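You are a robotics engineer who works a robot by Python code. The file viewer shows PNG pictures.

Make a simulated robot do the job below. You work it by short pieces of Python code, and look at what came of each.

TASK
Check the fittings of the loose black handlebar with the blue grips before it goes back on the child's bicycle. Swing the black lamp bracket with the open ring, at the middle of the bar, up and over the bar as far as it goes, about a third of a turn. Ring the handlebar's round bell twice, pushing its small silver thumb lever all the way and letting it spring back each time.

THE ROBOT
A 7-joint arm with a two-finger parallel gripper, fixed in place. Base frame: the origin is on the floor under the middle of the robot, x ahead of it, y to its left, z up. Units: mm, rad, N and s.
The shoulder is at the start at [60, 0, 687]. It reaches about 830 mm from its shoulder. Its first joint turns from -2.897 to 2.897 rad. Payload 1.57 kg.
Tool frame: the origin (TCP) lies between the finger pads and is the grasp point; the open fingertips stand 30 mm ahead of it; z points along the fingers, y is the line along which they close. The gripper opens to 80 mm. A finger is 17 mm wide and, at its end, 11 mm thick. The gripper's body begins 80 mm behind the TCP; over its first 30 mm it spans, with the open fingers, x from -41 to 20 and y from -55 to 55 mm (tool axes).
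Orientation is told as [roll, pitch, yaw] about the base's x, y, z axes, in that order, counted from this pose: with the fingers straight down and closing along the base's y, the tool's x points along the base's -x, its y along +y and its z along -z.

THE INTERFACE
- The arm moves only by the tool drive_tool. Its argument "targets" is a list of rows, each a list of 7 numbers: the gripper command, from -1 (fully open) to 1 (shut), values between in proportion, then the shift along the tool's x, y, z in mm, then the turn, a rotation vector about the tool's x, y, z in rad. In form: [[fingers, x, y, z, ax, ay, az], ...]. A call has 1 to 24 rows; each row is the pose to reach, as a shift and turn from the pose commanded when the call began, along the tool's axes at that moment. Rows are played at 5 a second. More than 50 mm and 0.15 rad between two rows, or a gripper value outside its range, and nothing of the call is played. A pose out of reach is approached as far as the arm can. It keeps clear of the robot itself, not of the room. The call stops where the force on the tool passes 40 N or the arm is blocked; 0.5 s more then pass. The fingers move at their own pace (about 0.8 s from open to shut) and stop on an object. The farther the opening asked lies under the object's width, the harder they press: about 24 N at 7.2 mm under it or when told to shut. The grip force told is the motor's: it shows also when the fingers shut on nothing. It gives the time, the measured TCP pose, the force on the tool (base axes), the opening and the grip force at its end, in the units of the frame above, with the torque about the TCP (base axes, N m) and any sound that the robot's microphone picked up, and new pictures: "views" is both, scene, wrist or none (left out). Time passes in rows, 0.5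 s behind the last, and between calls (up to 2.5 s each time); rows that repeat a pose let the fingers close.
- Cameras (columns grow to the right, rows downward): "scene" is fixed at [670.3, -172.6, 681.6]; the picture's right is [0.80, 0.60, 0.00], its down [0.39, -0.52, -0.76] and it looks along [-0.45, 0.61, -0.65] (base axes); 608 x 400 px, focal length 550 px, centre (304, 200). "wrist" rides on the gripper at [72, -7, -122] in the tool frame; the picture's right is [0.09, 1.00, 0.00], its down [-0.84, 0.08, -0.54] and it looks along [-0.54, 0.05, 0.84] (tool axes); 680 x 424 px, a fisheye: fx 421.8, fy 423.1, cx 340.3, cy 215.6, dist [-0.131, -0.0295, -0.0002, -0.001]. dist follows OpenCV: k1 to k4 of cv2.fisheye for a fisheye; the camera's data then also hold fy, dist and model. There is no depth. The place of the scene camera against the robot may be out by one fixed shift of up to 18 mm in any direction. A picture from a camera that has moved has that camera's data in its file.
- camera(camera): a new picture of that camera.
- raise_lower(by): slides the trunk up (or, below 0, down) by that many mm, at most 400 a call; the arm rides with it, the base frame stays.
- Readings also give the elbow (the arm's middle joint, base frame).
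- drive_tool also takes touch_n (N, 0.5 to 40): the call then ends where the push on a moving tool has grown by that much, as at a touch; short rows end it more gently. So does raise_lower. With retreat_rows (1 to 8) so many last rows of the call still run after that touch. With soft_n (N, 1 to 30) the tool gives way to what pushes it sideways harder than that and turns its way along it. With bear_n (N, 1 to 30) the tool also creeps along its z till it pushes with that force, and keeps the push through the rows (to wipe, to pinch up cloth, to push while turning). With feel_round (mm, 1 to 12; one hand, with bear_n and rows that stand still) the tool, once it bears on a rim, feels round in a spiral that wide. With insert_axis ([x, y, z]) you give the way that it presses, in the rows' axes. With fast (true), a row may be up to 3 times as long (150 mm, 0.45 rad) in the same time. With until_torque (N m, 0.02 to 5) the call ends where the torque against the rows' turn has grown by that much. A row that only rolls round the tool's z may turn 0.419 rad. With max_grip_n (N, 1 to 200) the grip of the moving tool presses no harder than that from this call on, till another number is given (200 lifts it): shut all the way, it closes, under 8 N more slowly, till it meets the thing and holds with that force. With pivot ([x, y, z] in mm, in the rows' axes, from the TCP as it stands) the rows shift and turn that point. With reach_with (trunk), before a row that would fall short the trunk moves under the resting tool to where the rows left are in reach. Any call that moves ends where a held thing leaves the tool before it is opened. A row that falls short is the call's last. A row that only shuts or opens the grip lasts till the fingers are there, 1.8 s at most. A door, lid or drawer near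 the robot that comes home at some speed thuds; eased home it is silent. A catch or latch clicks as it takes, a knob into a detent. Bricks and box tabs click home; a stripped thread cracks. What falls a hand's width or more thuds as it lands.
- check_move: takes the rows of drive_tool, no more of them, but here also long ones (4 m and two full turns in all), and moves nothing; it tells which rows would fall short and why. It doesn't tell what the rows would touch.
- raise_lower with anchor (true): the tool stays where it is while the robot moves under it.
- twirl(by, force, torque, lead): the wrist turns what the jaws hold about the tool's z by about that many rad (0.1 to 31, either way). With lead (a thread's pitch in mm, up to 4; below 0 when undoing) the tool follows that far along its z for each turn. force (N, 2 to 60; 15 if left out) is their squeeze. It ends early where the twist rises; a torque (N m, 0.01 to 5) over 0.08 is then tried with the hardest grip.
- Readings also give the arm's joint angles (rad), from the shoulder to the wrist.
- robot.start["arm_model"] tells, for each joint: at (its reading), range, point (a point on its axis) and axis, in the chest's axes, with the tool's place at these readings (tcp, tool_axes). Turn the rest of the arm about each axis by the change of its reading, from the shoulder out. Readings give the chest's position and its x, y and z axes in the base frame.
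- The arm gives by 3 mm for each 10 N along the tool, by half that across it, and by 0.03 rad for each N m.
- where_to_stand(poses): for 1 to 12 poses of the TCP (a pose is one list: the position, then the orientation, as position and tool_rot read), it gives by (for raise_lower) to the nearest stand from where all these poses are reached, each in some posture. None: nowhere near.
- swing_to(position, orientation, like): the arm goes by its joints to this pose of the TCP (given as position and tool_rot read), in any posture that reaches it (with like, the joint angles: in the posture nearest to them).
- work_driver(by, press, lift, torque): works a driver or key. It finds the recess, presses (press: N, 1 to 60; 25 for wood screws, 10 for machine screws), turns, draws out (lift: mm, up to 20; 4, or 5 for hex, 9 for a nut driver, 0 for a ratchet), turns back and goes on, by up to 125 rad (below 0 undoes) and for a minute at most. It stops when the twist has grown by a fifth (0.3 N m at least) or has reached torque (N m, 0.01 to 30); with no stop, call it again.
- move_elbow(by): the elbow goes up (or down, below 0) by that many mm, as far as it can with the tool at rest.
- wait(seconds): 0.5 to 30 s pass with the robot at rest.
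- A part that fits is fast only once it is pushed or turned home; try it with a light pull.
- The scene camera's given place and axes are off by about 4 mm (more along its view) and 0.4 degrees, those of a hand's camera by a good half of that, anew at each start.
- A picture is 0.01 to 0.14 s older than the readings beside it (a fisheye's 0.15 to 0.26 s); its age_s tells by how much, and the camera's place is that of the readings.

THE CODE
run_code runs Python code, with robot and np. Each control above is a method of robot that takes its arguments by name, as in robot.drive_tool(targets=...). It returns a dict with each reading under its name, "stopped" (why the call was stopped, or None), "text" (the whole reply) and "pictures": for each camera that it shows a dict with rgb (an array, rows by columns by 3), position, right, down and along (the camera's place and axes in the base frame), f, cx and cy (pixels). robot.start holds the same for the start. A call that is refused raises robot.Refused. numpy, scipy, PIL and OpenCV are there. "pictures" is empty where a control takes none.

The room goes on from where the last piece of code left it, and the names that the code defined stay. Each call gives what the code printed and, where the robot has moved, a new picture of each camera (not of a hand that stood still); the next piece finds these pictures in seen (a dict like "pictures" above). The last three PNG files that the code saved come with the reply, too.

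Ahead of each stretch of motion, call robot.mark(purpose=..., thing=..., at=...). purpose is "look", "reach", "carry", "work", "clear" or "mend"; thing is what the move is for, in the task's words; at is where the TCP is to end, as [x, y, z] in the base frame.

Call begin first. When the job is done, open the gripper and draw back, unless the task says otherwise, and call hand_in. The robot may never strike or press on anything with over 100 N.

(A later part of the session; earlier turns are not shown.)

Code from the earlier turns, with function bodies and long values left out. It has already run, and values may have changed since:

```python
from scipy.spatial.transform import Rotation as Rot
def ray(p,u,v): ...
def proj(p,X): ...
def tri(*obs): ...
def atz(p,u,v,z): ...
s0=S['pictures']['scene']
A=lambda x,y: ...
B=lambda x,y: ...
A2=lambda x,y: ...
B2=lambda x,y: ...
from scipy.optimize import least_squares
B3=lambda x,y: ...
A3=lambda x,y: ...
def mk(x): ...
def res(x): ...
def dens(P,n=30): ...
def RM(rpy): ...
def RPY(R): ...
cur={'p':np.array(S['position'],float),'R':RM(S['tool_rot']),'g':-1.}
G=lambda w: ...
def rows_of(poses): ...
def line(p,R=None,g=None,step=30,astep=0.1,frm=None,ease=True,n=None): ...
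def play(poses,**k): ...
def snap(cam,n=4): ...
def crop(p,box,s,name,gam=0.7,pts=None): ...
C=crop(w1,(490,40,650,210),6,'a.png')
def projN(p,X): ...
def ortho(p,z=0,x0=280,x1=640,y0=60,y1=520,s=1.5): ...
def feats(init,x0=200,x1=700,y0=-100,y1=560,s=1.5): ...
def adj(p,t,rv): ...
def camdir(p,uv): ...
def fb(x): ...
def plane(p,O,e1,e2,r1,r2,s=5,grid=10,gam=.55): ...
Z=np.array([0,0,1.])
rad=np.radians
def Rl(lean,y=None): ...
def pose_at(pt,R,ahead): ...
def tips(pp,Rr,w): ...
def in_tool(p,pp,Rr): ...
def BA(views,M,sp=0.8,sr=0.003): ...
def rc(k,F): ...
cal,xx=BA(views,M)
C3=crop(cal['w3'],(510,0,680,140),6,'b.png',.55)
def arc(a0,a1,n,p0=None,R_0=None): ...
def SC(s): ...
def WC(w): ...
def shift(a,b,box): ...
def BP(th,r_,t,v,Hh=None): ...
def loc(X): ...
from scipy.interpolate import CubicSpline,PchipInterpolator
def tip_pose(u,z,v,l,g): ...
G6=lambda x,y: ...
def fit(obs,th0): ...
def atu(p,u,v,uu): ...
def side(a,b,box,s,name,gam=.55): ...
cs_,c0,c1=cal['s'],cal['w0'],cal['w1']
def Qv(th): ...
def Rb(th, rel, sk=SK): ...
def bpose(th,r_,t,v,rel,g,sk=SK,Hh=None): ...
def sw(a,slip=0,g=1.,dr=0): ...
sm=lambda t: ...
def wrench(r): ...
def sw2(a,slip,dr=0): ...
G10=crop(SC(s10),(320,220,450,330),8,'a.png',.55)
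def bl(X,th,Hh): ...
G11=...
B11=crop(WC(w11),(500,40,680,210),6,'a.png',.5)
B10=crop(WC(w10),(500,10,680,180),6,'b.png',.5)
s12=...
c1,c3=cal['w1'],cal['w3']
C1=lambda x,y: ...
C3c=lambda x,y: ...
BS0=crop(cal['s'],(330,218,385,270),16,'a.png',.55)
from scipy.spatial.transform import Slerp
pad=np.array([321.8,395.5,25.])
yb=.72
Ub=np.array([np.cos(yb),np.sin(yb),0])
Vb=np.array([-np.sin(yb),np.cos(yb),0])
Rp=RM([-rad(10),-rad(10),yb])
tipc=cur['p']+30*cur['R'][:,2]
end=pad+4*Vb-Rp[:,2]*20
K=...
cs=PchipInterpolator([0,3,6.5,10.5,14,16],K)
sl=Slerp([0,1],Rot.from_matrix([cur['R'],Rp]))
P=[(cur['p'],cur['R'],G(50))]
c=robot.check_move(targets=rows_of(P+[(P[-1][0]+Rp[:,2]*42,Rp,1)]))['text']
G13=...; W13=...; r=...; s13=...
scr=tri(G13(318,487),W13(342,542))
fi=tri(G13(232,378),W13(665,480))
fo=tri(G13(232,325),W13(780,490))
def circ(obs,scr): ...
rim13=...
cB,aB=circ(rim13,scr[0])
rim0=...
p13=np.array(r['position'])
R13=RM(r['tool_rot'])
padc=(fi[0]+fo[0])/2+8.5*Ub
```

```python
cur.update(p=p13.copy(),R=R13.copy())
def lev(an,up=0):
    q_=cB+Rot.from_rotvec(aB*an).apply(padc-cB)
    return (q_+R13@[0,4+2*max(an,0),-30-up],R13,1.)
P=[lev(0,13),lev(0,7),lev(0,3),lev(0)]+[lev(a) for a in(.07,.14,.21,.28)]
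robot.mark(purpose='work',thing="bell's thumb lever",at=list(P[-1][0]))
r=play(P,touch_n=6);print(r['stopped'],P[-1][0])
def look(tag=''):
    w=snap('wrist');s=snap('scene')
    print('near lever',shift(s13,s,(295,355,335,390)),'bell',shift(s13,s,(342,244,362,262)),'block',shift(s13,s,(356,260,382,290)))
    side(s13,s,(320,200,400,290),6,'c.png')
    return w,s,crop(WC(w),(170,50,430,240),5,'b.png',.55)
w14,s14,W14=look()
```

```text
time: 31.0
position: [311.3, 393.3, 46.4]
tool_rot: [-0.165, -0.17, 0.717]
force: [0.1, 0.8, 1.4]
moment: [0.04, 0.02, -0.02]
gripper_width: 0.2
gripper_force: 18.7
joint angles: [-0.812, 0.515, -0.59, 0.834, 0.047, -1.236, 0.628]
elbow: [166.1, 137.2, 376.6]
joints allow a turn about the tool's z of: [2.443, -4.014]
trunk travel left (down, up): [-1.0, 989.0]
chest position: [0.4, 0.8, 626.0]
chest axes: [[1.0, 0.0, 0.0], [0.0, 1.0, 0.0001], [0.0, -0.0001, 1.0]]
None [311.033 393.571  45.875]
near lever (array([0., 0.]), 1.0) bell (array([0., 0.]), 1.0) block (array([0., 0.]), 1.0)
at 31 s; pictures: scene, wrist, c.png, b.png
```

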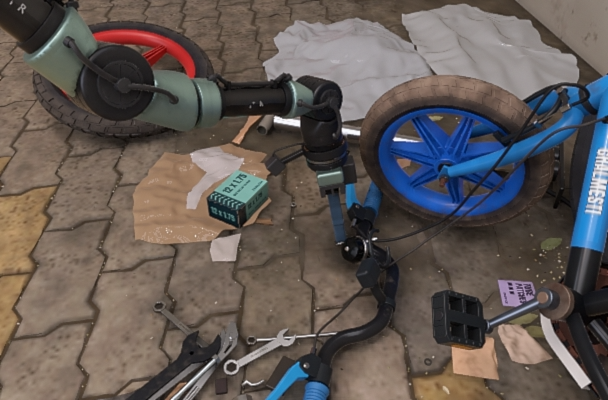

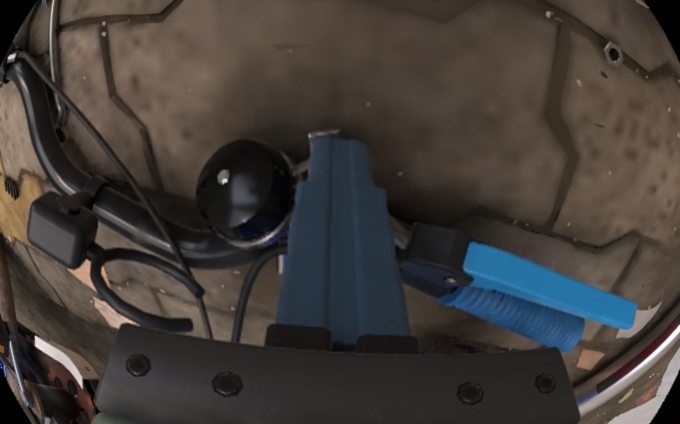

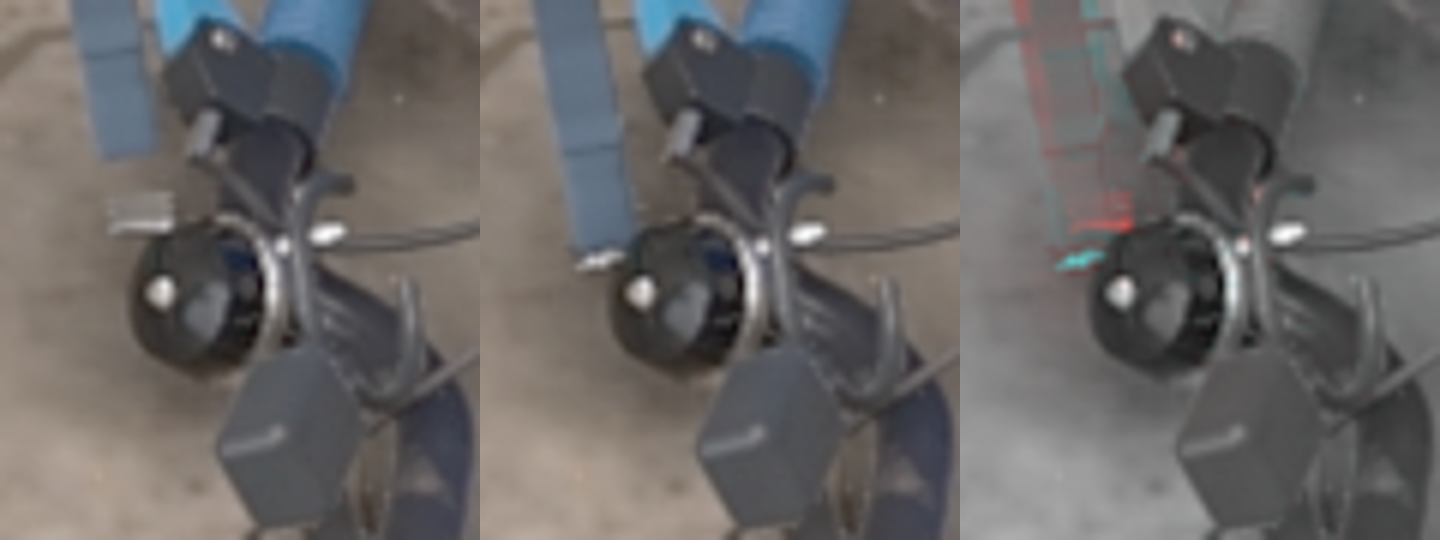

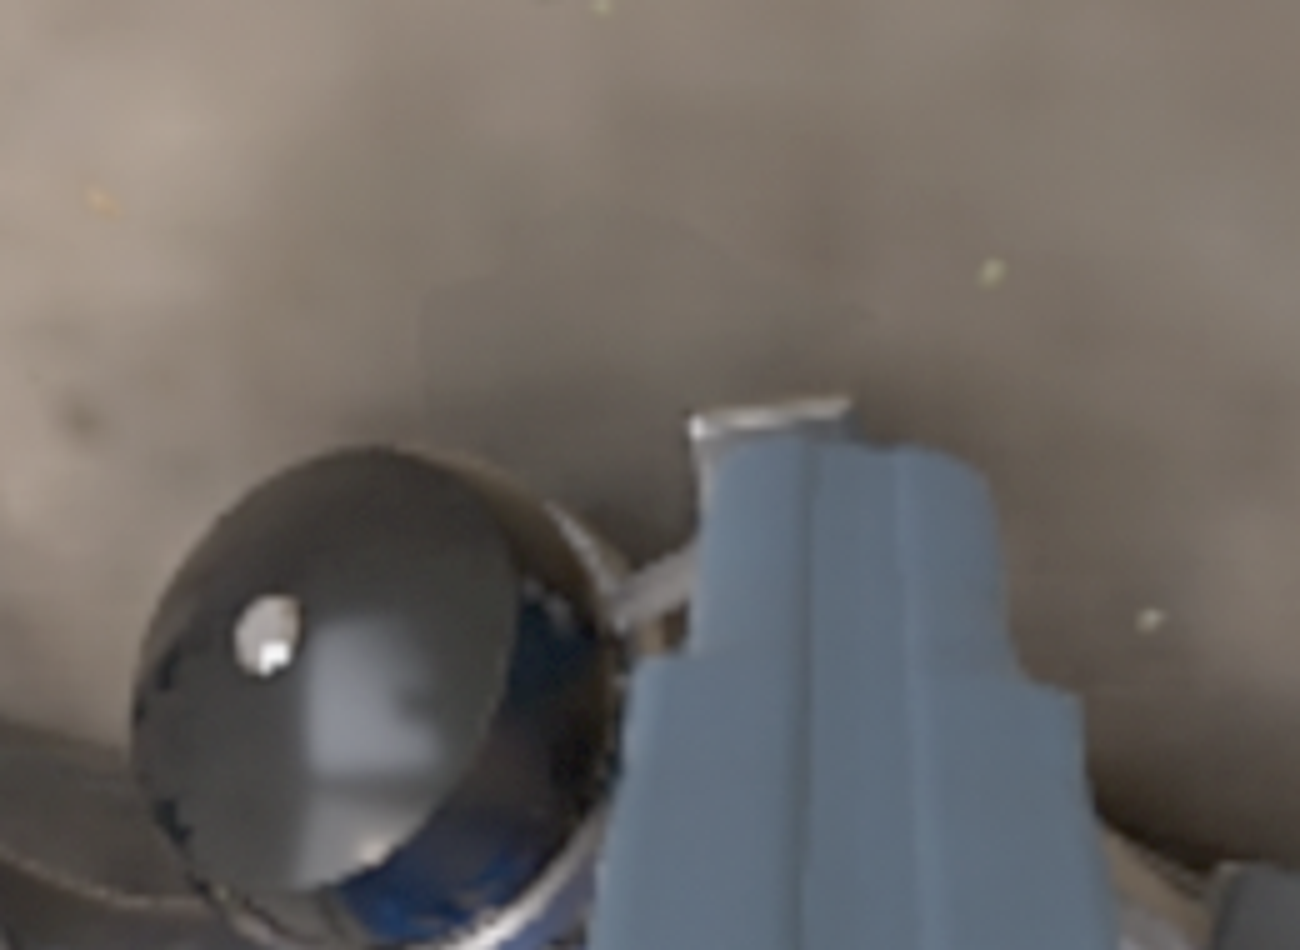

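```python
e1=np.cross(aB,Z);e1/=np.linalg.norm(e1);e2=np.cross(aB,e1)
dome=np.array([cB+23*np.cos(b)*(np.cos(t)*e1+np.sin(t)*e2)+20*np.sin(b)*aB for t in np.linspace(0,6.28,120) for b in np.linspace(-.2,1.5,25)])
def clr(p):
    d=(dome-p)@R13
    f=lambda hx,hy,z1:np.linalg.norm(np.maximum(np.c_[abs(d[:,0])-hx,abs(d[:,1])-hy,d[:,2]-z1],0),axis=1).min().round(1)
    return f(8.5,12,30),f(9,16.5,9)
corn=[padc+a*8.5*Ub+b*6.3*Vb-3.5*Z for a in(-1,1) for b in(-1,1)]
for an in(.28,.4,.5,.6,.7):print(an,clr(lev(an)[0]),min((cB+Rot.from_rotvec(aB*an).apply(c_-cB))[2] for c_ in corn).round(1))
P=[lev(a) for a in np.arange(.32,.70,.04)]
robot.mark(purpose='work',thing="bell's thumb lever",at=list(lev(.55)[0]))
r=play(P,touch_n=4);print(r['stopped'],[lev(a)[0] for a in(.4,.5,.6)])
w15,s15,W15=look()
```

```text
0.28 (np.float64(4.3), np.float64(8.8)) 12.0
0.4 (np.float64(4.1), np.float64(6.4)) 7.5
0.5 (np.float64(3.7), np.float64(4.6)) 4.0
0.6 (np.float64(3.1), np.float64(2.8)) 0.7
0.7 (np.float64(2.3), np.float64(1.1)) -2.3
time: 32.9
position: [312.5, 390.7, 41.9]
tool_rot: [-0.164, -0.169, 0.717]
force: [-1.3, -0.6, 1.2]
moment: [0.01, 0.0, -0.02]
gripper_width: 0.2
gripper_force: 18.3
joint angles: [-0.806, 0.508, -0.588, 0.831, 0.045, -1.222, 0.625]
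elbow: [164.8, 134.5, 373.4]
joints allow a turn about the tool's z of: [2.443, -4.014]
trunk travel left (down, up): [-1.0, 989.0]
chest position: [0.4, 0.8, 626.0]
chest axes: [[1.0, 0.0, 0.0], [0.0, 1.0, 0.0001], [0.0, -0.0001, 1.0]]
heard: thud
stopped in row 7: the force on the tool changed by as much as was asked; the commanded pose now lies on the row's line, as far along as the tool got
stopped in row 7: the force on the tool changed by as much as was asked; the commanded pose now lies on the row's line, as far along as the tool got [array([311.427, 391.263,  42.055]), array([312.135, 389.241,  39.018]), array([313.178, 387.154,  36.146])]
near lever (array([0., 0.]), 1.0) bell (array([0., 0.]), 0.99) block (array([0., 0.]), 1.0)
at 33 s; pictures: scene, wrist, c.png, b.png
```

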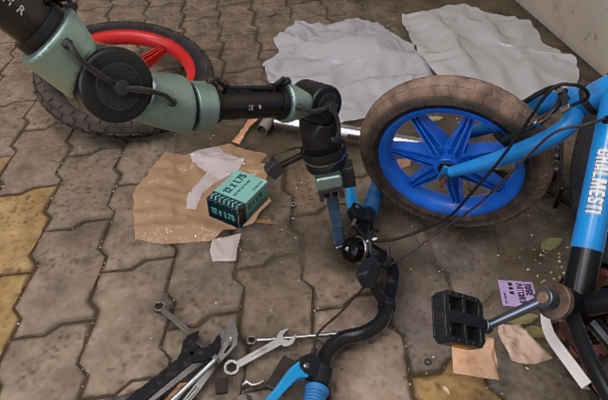

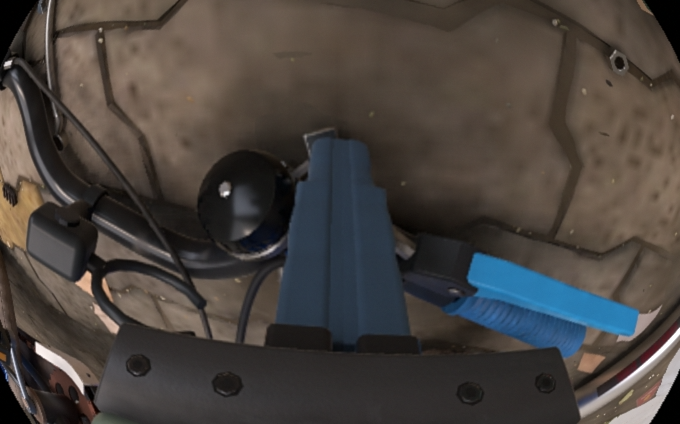

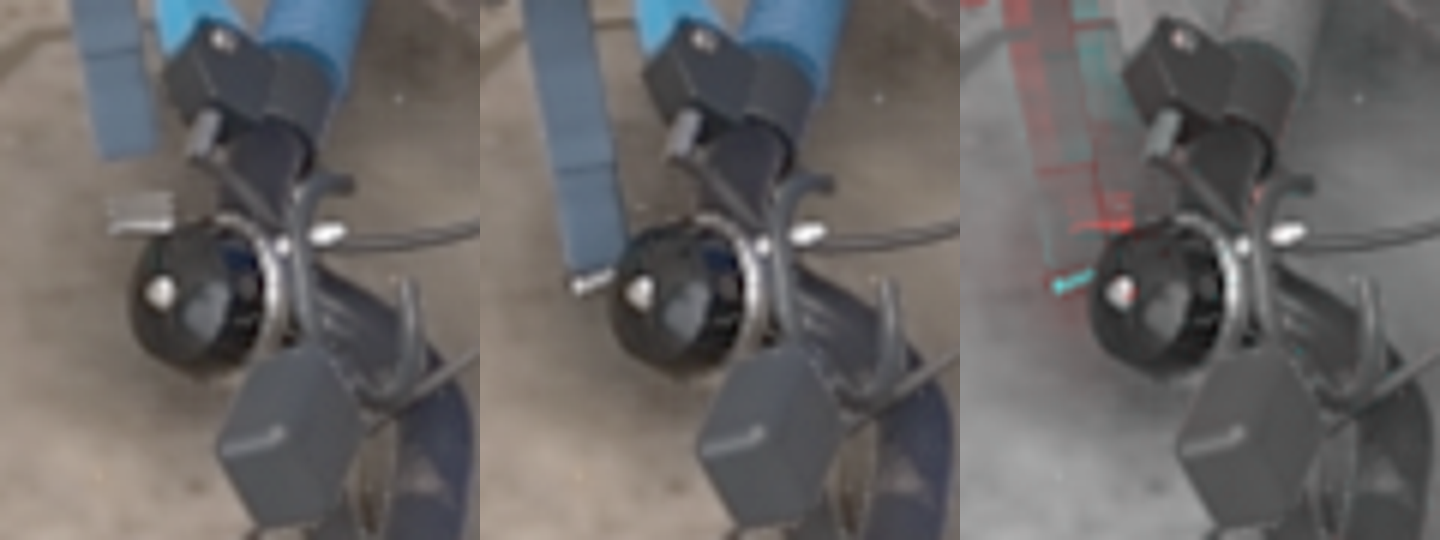

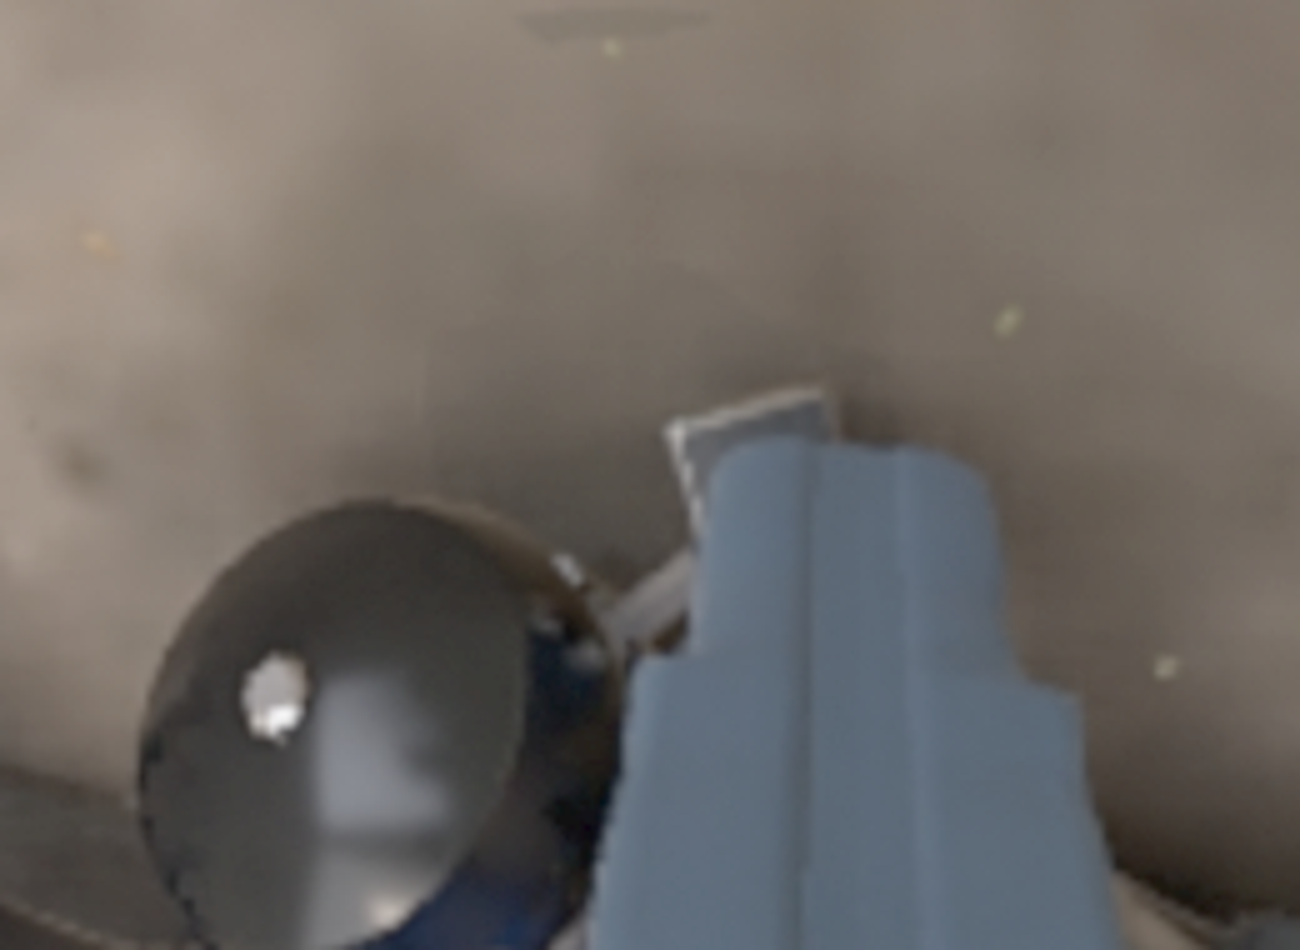

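```python
GS=lambda s,x,y:(SC(s),320+x/6-.5,200+y/6-.5)
print(tri(GS(s13,109,228),W13(665,480)),tri(GS(s14,97,268),W14(695,425)),tri(GS(s15,96,289),W15(675,432)))
for s,W,sp,a,b in((s14,W14,(97,268),(695,425),(848,405)),(s15,W15,(96,289),(675,432),(825,394))):
    f=lambda x:np.r_[proj(SC(s),cB+Rot.from_rotvec(aB*x[0]).apply(fi[0]-cB))-GS(s,*sp)[1:],proj(W(0,0)[0],cB+Rot.from_rotvec(aB*x[0]).apply(fi[0]-cB))-W(*a)[1:],proj(W(0,0)[0],cB+Rot.from_rotvec(aB*x[0]).apply(fo[0]-cB))-W(*b)[1:]]
    o=least_squares(f,[.4]);print(o.x,o.fun,cB+Rot.from_rotvec(aB*o.x[0]).apply(fo[0]-cB))
```

```text
(array([319.2, 384. ,  26.9]), [0.2, 0.2]) (array([320.1, 378.6,  16.9]), [0.7, 0.7]) (array([321.6, 374.5,  11.9]), [0.5, 0.5])
[0.302] [ 0.072 -0.734 -0.955 -1.205  0.893  0.625] [311.349 386.935  14.091]
[0.514] [-0.267  0.339 -2.104  1.104 -1.239  1.851] [313.662 381.188   6.24 ]
at 33 s; pictures: none, as the robot has not moved
```

```python
p15=cur['p'].copy();R15=cur['R'].copy()
dv=lev(.5)[0]-lev(.42)[0];dv/=np.linalg.norm(dv)
P=[(p15+dv*d,R15,1.) for d in(1.2,2.4)]
robot.mark(purpose='work',thing="bell's thumb lever",at=list(P[-1][0]))
r=play(P,touch_n=14);print(r['stopped'],P[-1][0])
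w16,s16,W16=look()
```

```text
time: 33.4
position: [312.7, 390.5, 41.4]
tool_rot: [-0.161, -0.169, 0.717]
force: [-2.6, 1.6, 4.7]
moment: [0.01, 0.01, 0.02]
gripper_width: 0.2
gripper_force: 18.5
joint angles: [-0.805, 0.506, -0.588, 0.831, 0.047, -1.218, 0.621]
elbow: [164.4, 130.9, 373.5]
joints allow a turn about the tool's z of: [2.443, -4.014]
trunk travel left (down, up): [-1.0, 989.0]
chest position: [0.4, 0.7, 626.0]
chest axes: [[1.0, 0.0, 0.0001], [0.0, 1.0, 0.0003], [-0.0001, -0.0003, 1.0]]
None [312.979 389.389  39.947]
near lever (array([0., 0.]), 1.0) bell (array([0., 0.]), 0.99) block (array([0., 0.]), 1.0)
at 33 s; pictures: scene, wrist, c.png, b.png
```

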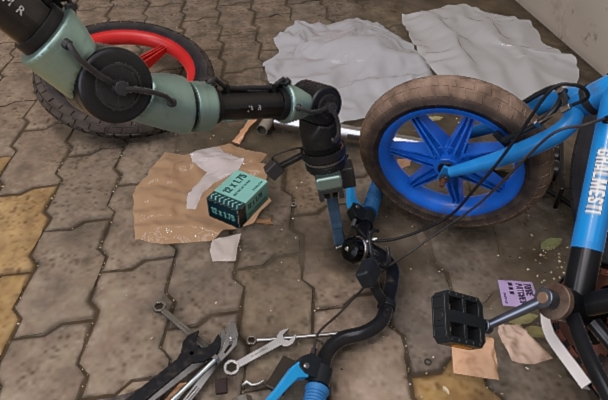

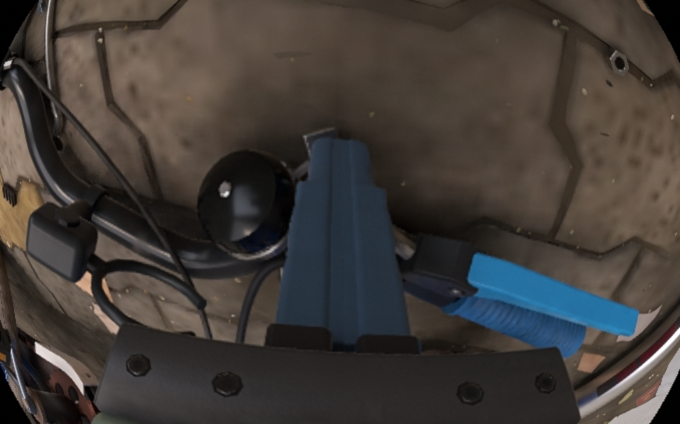

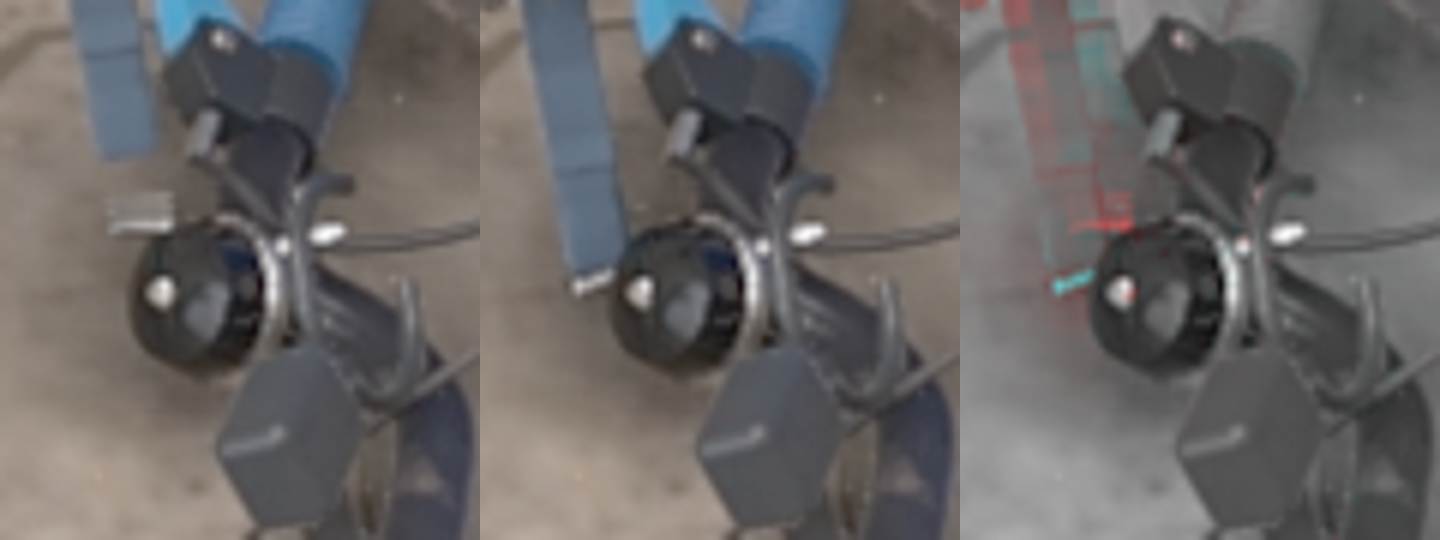

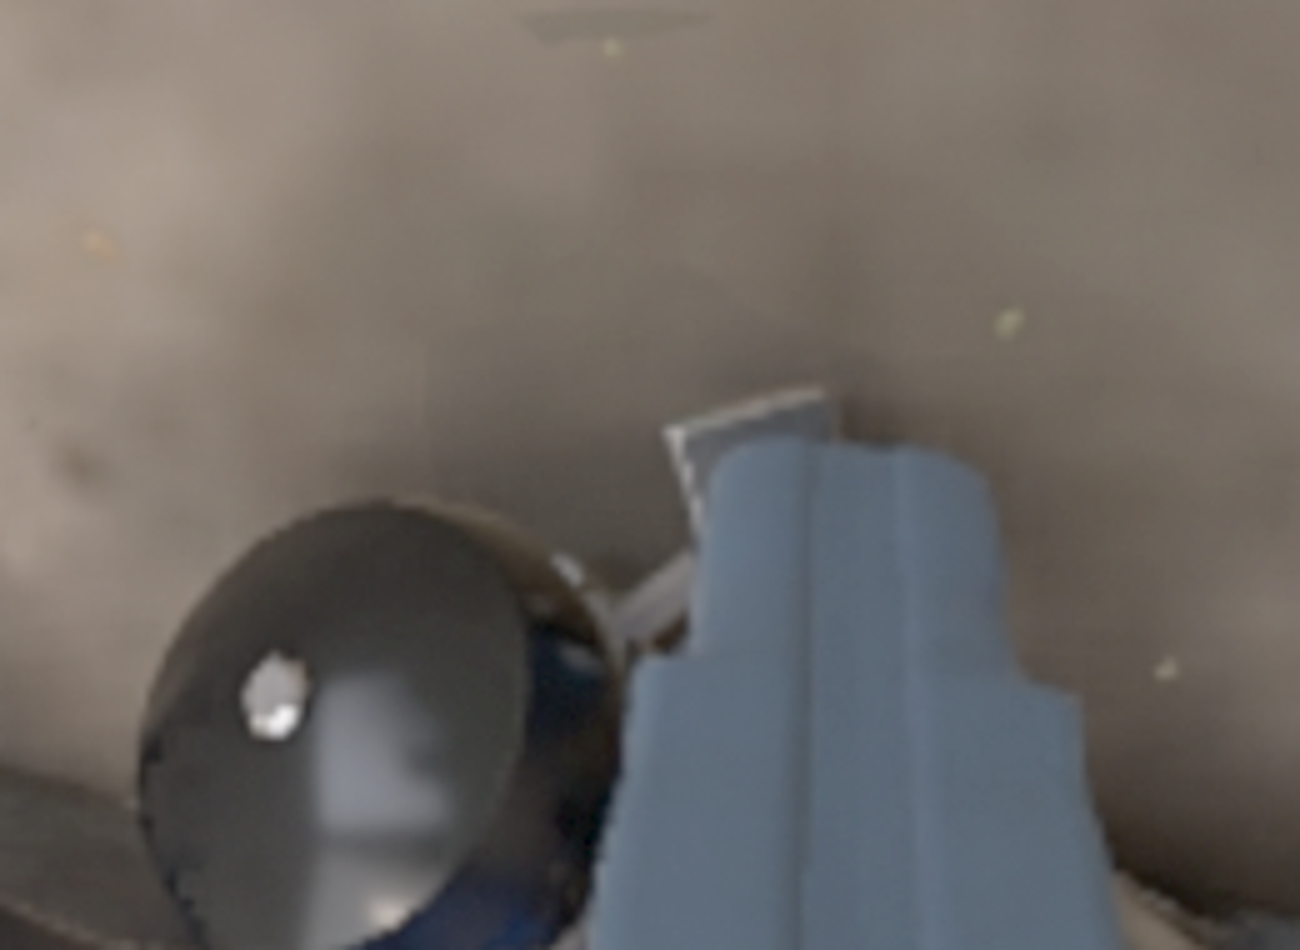

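```python
pbot=cur['p'].copy()
P=[lev(.05),lev(0,8)]
robot.mark(purpose='work',thing="bell's thumb lever",at=list(P[-1][0]))
r=play(P);print(r['stopped'],P[-1][0])
w17,s17,W17=look();print('pad',shift(s13,s17,(336,233,350,241)),[(proj(WC(w17),X)+.5-[170,50])*5 for X in(fi[0],fo[0])])
```

```text
time: 34.3
position: [309.3, 398.9, 62.8]
tool_rot: [-0.169, -0.168, 0.718]
force: [0.7, 0.6, 0.1]
moment: [0.01, 0.02, 0.0]
gripper_width: 0.2
gripper_force: 18.5
joint angles: [-0.801, 0.501, -0.59, 0.92, 0.037, -1.306, 0.623]
elbow: [166.2, 132.5, 373.3]
joints allow a turn about the tool's z of: [2.443, -4.014]
trunk travel left (down, up): [-1.0, 989.0]
chest position: [0.4, 0.8, 626.0]
chest axes: [[1.0, 0.0, 0.0], [0.0, 1.0, 0.0], [0.0, 0.0, 1.0]]
None [310.186 398.42   63.008]
near lever (array([0., 0.]), 1.0) bell (array([0., 0.]), 0.99) block (array([0., 0.]), 1.0)
pad (array([0.4, 0.2]), 0.85) [array([710.02 , 413.399]), array([864.735, 439.288])]
at 34 s; pictures: scene, wrist, c.png, b.png
```

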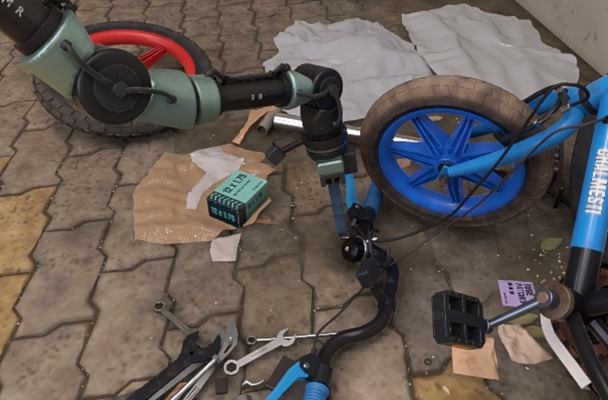

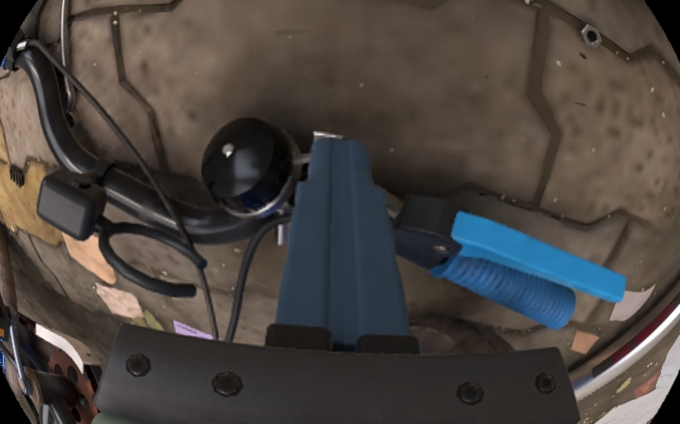

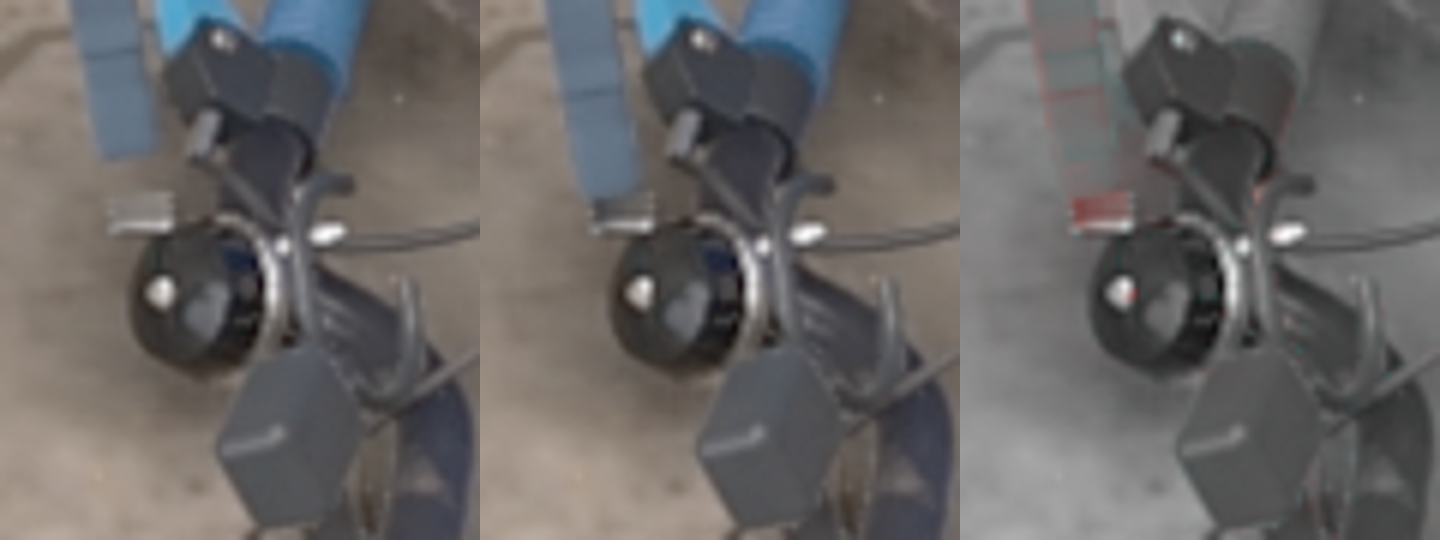

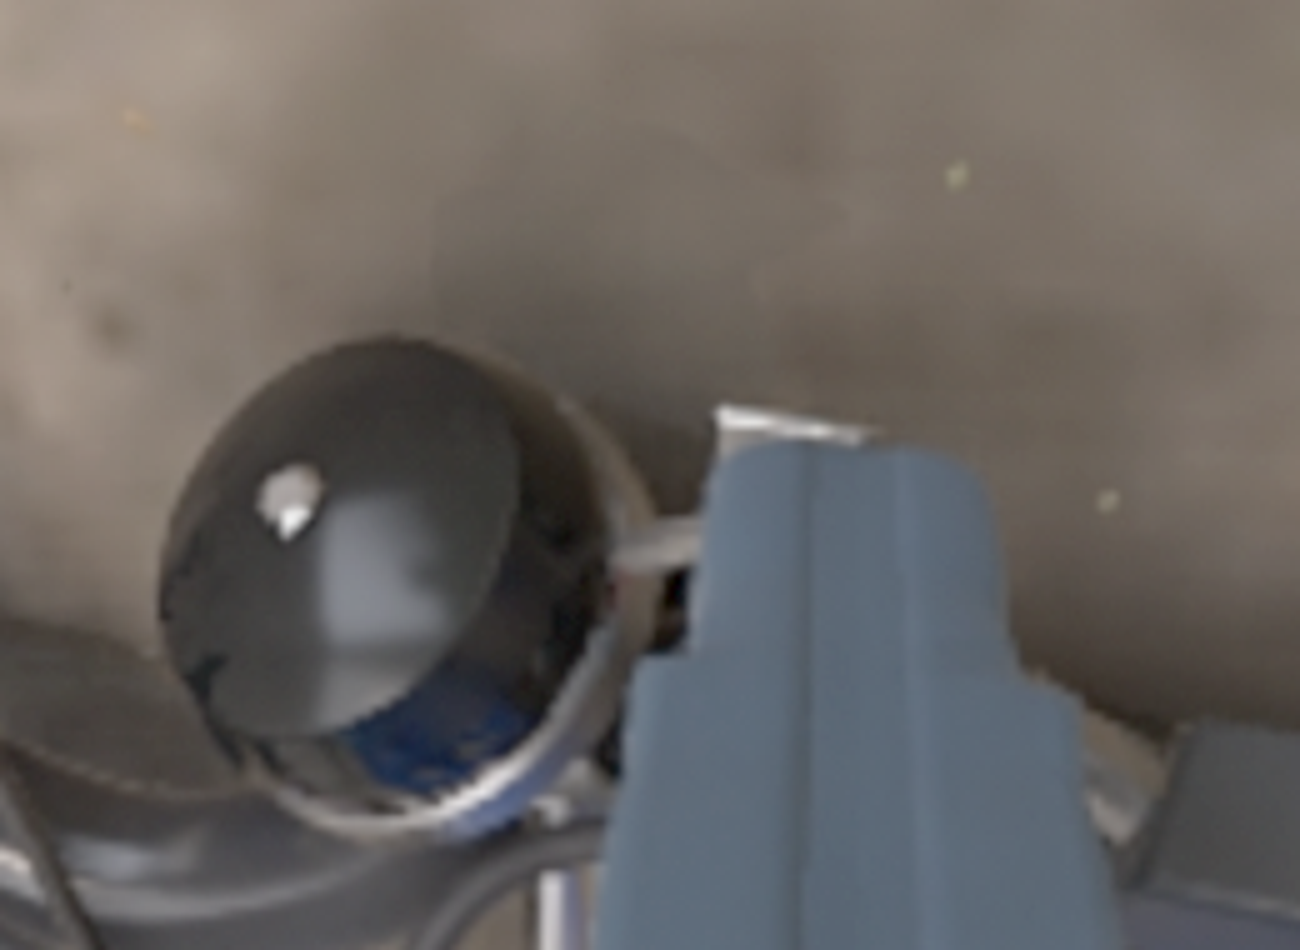

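```python
P=[lev(0,2),lev(.1),lev(.22),lev(.33),lev(.41),(pbot+dv*.3,R13,1.)]
robot.mark(purpose='work',thing="bell's thumb lever",at=list(P[-1][0]))
r=play(P,touch_n=14);print(r['stopped'],P[-1][0])
w18,s18,W18=look()
```

```text
time: 35.9
position: [310.9, 391.5, 40.0]
tool_rot: [-0.168, -0.168, 0.717]
force: [-5.6, -1.3, 5.2]
moment: [0.0, 0.04, -0.06]
gripper_width: 0.2
gripper_force: 18.8
joint angles: [-0.815, 0.511, -0.586, 0.815, 0.044, -1.216, 0.628]
elbow: [161.4, 133.2, 376.9]
joints allow a turn about the tool's z of: [2.443, -4.014]
trunk travel left (down, up): [-1.0, 989.0]
chest position: [0.4, 0.7, 626.1]
chest axes: [[1.0, 0.0, 0.0], [0.0, 1.0, 0.0003], [0.0, -0.0003, 1.0]]
heard: thud
None [313.039 389.225  39.703]
near lever (array([-0.2,  0. ]), 1.0) bell (array([-0.4, -0.2]), 0.95) block (array([-0.4, -0.2]), 0.99)
at 36 s; pictures: scene, wrist, c.png, b.png
```

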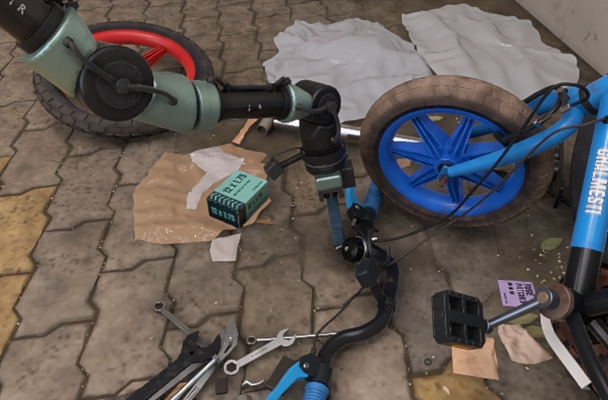

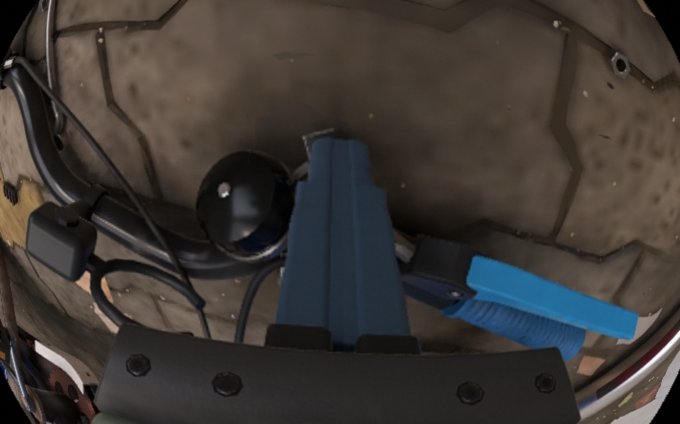

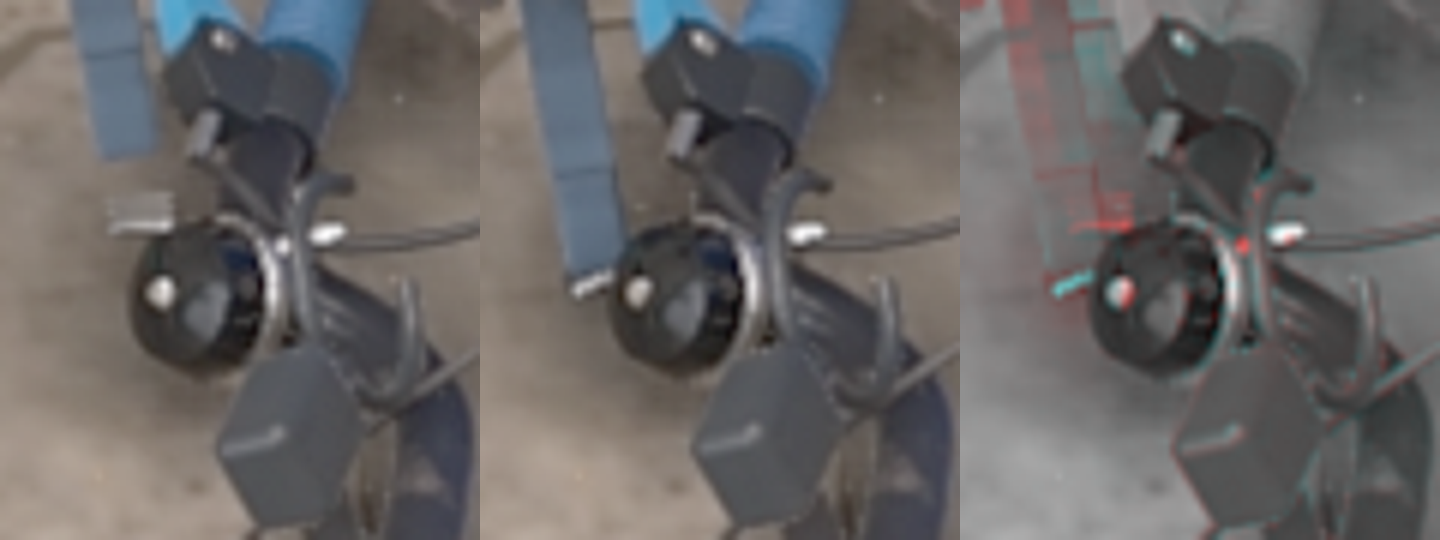

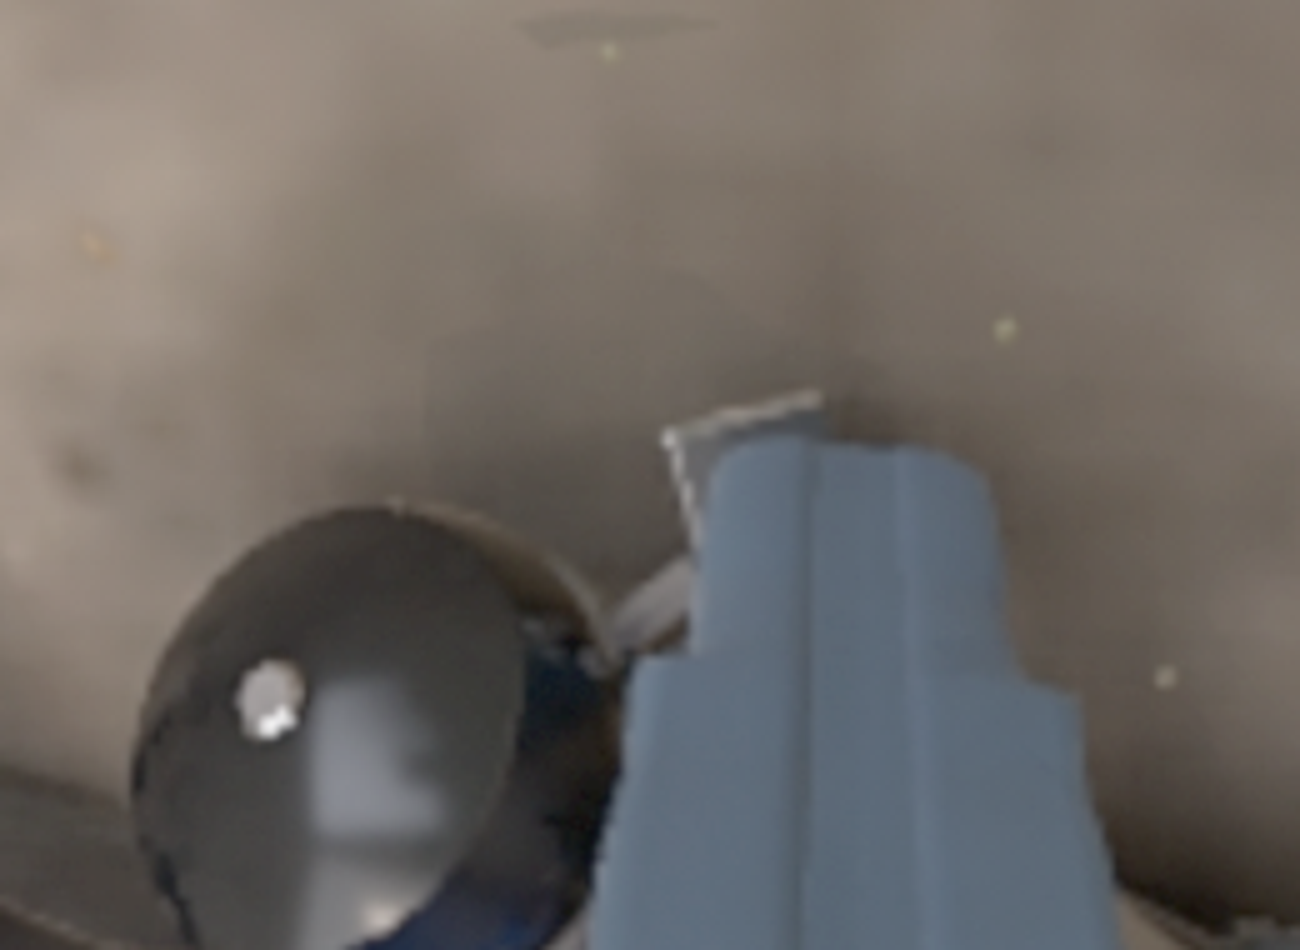

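```python
P=[lev(.05),lev(0,10),lev(0,35)]
endp=np.array([262,345,200.]);Re=RM([0,-rad(10),yb])
P+=line(endp,Re,-1.,frm=P[-1],n=5,ease=False)
P[3]=(P[3][0],P[3][1],.9)
c=robot.check_move(targets=rows_of(P))['text'];print(c)
robot.mark(purpose='clear',thing="bell's thumb lever",at=list(endp))
r=play(P)
w19=snap('wrist');s19=snap('scene')
print('near lever',shift(s0,s19,(295,355,335,390)),'pad',shift(s13,s19,(336,230,350,241)),'block',shift(s13,s19,(356,260,382,290)),shift(s12,s19,(364,258,384,296)))
side(s0,s19,(200,150,480,400),2,'c.png')
W19=crop(WC(w19),(160,120,460,360),4,'b.png',.55)
G19=crop(SC(s19),(320,220,450,330),8,'a.png',.55)
```

```text
every row is in reach
time: 37.9
position: [261.9, 343.4, 198.9]
tool_rot: [0.001, -0.181, 0.714]
force: [0.2, 0.6, -0.4]
moment: [0.0, 0.01, 0.01]
gripper_width: 80.1
gripper_force: 0.1
joint angles: [-0.581, 0.157, -0.546, 1.831, 0.01, -1.798, 0.419]
elbow: [110.6, 54.7, 335.1]
joints allow a turn about the tool's z of: [2.618, -4.712]
trunk travel left (down, up): [-1.0, 989.0]
chest position: [0.4, 0.8, 626.0]
chest axes: [[1.0, 0.0, 0.0], [0.0, 1.0, 0.0], [0.0, 0.0, 1.0]]
near lever (array([-2.2,  0.4]), 0.98) pad (array([0., 0.]), 0.97) block (array([0., 0.]), 0.99) (array([1. , 0.6]), 0.8)
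at 38 s; pictures: scene, wrist, c.png, b.png, a.png
```

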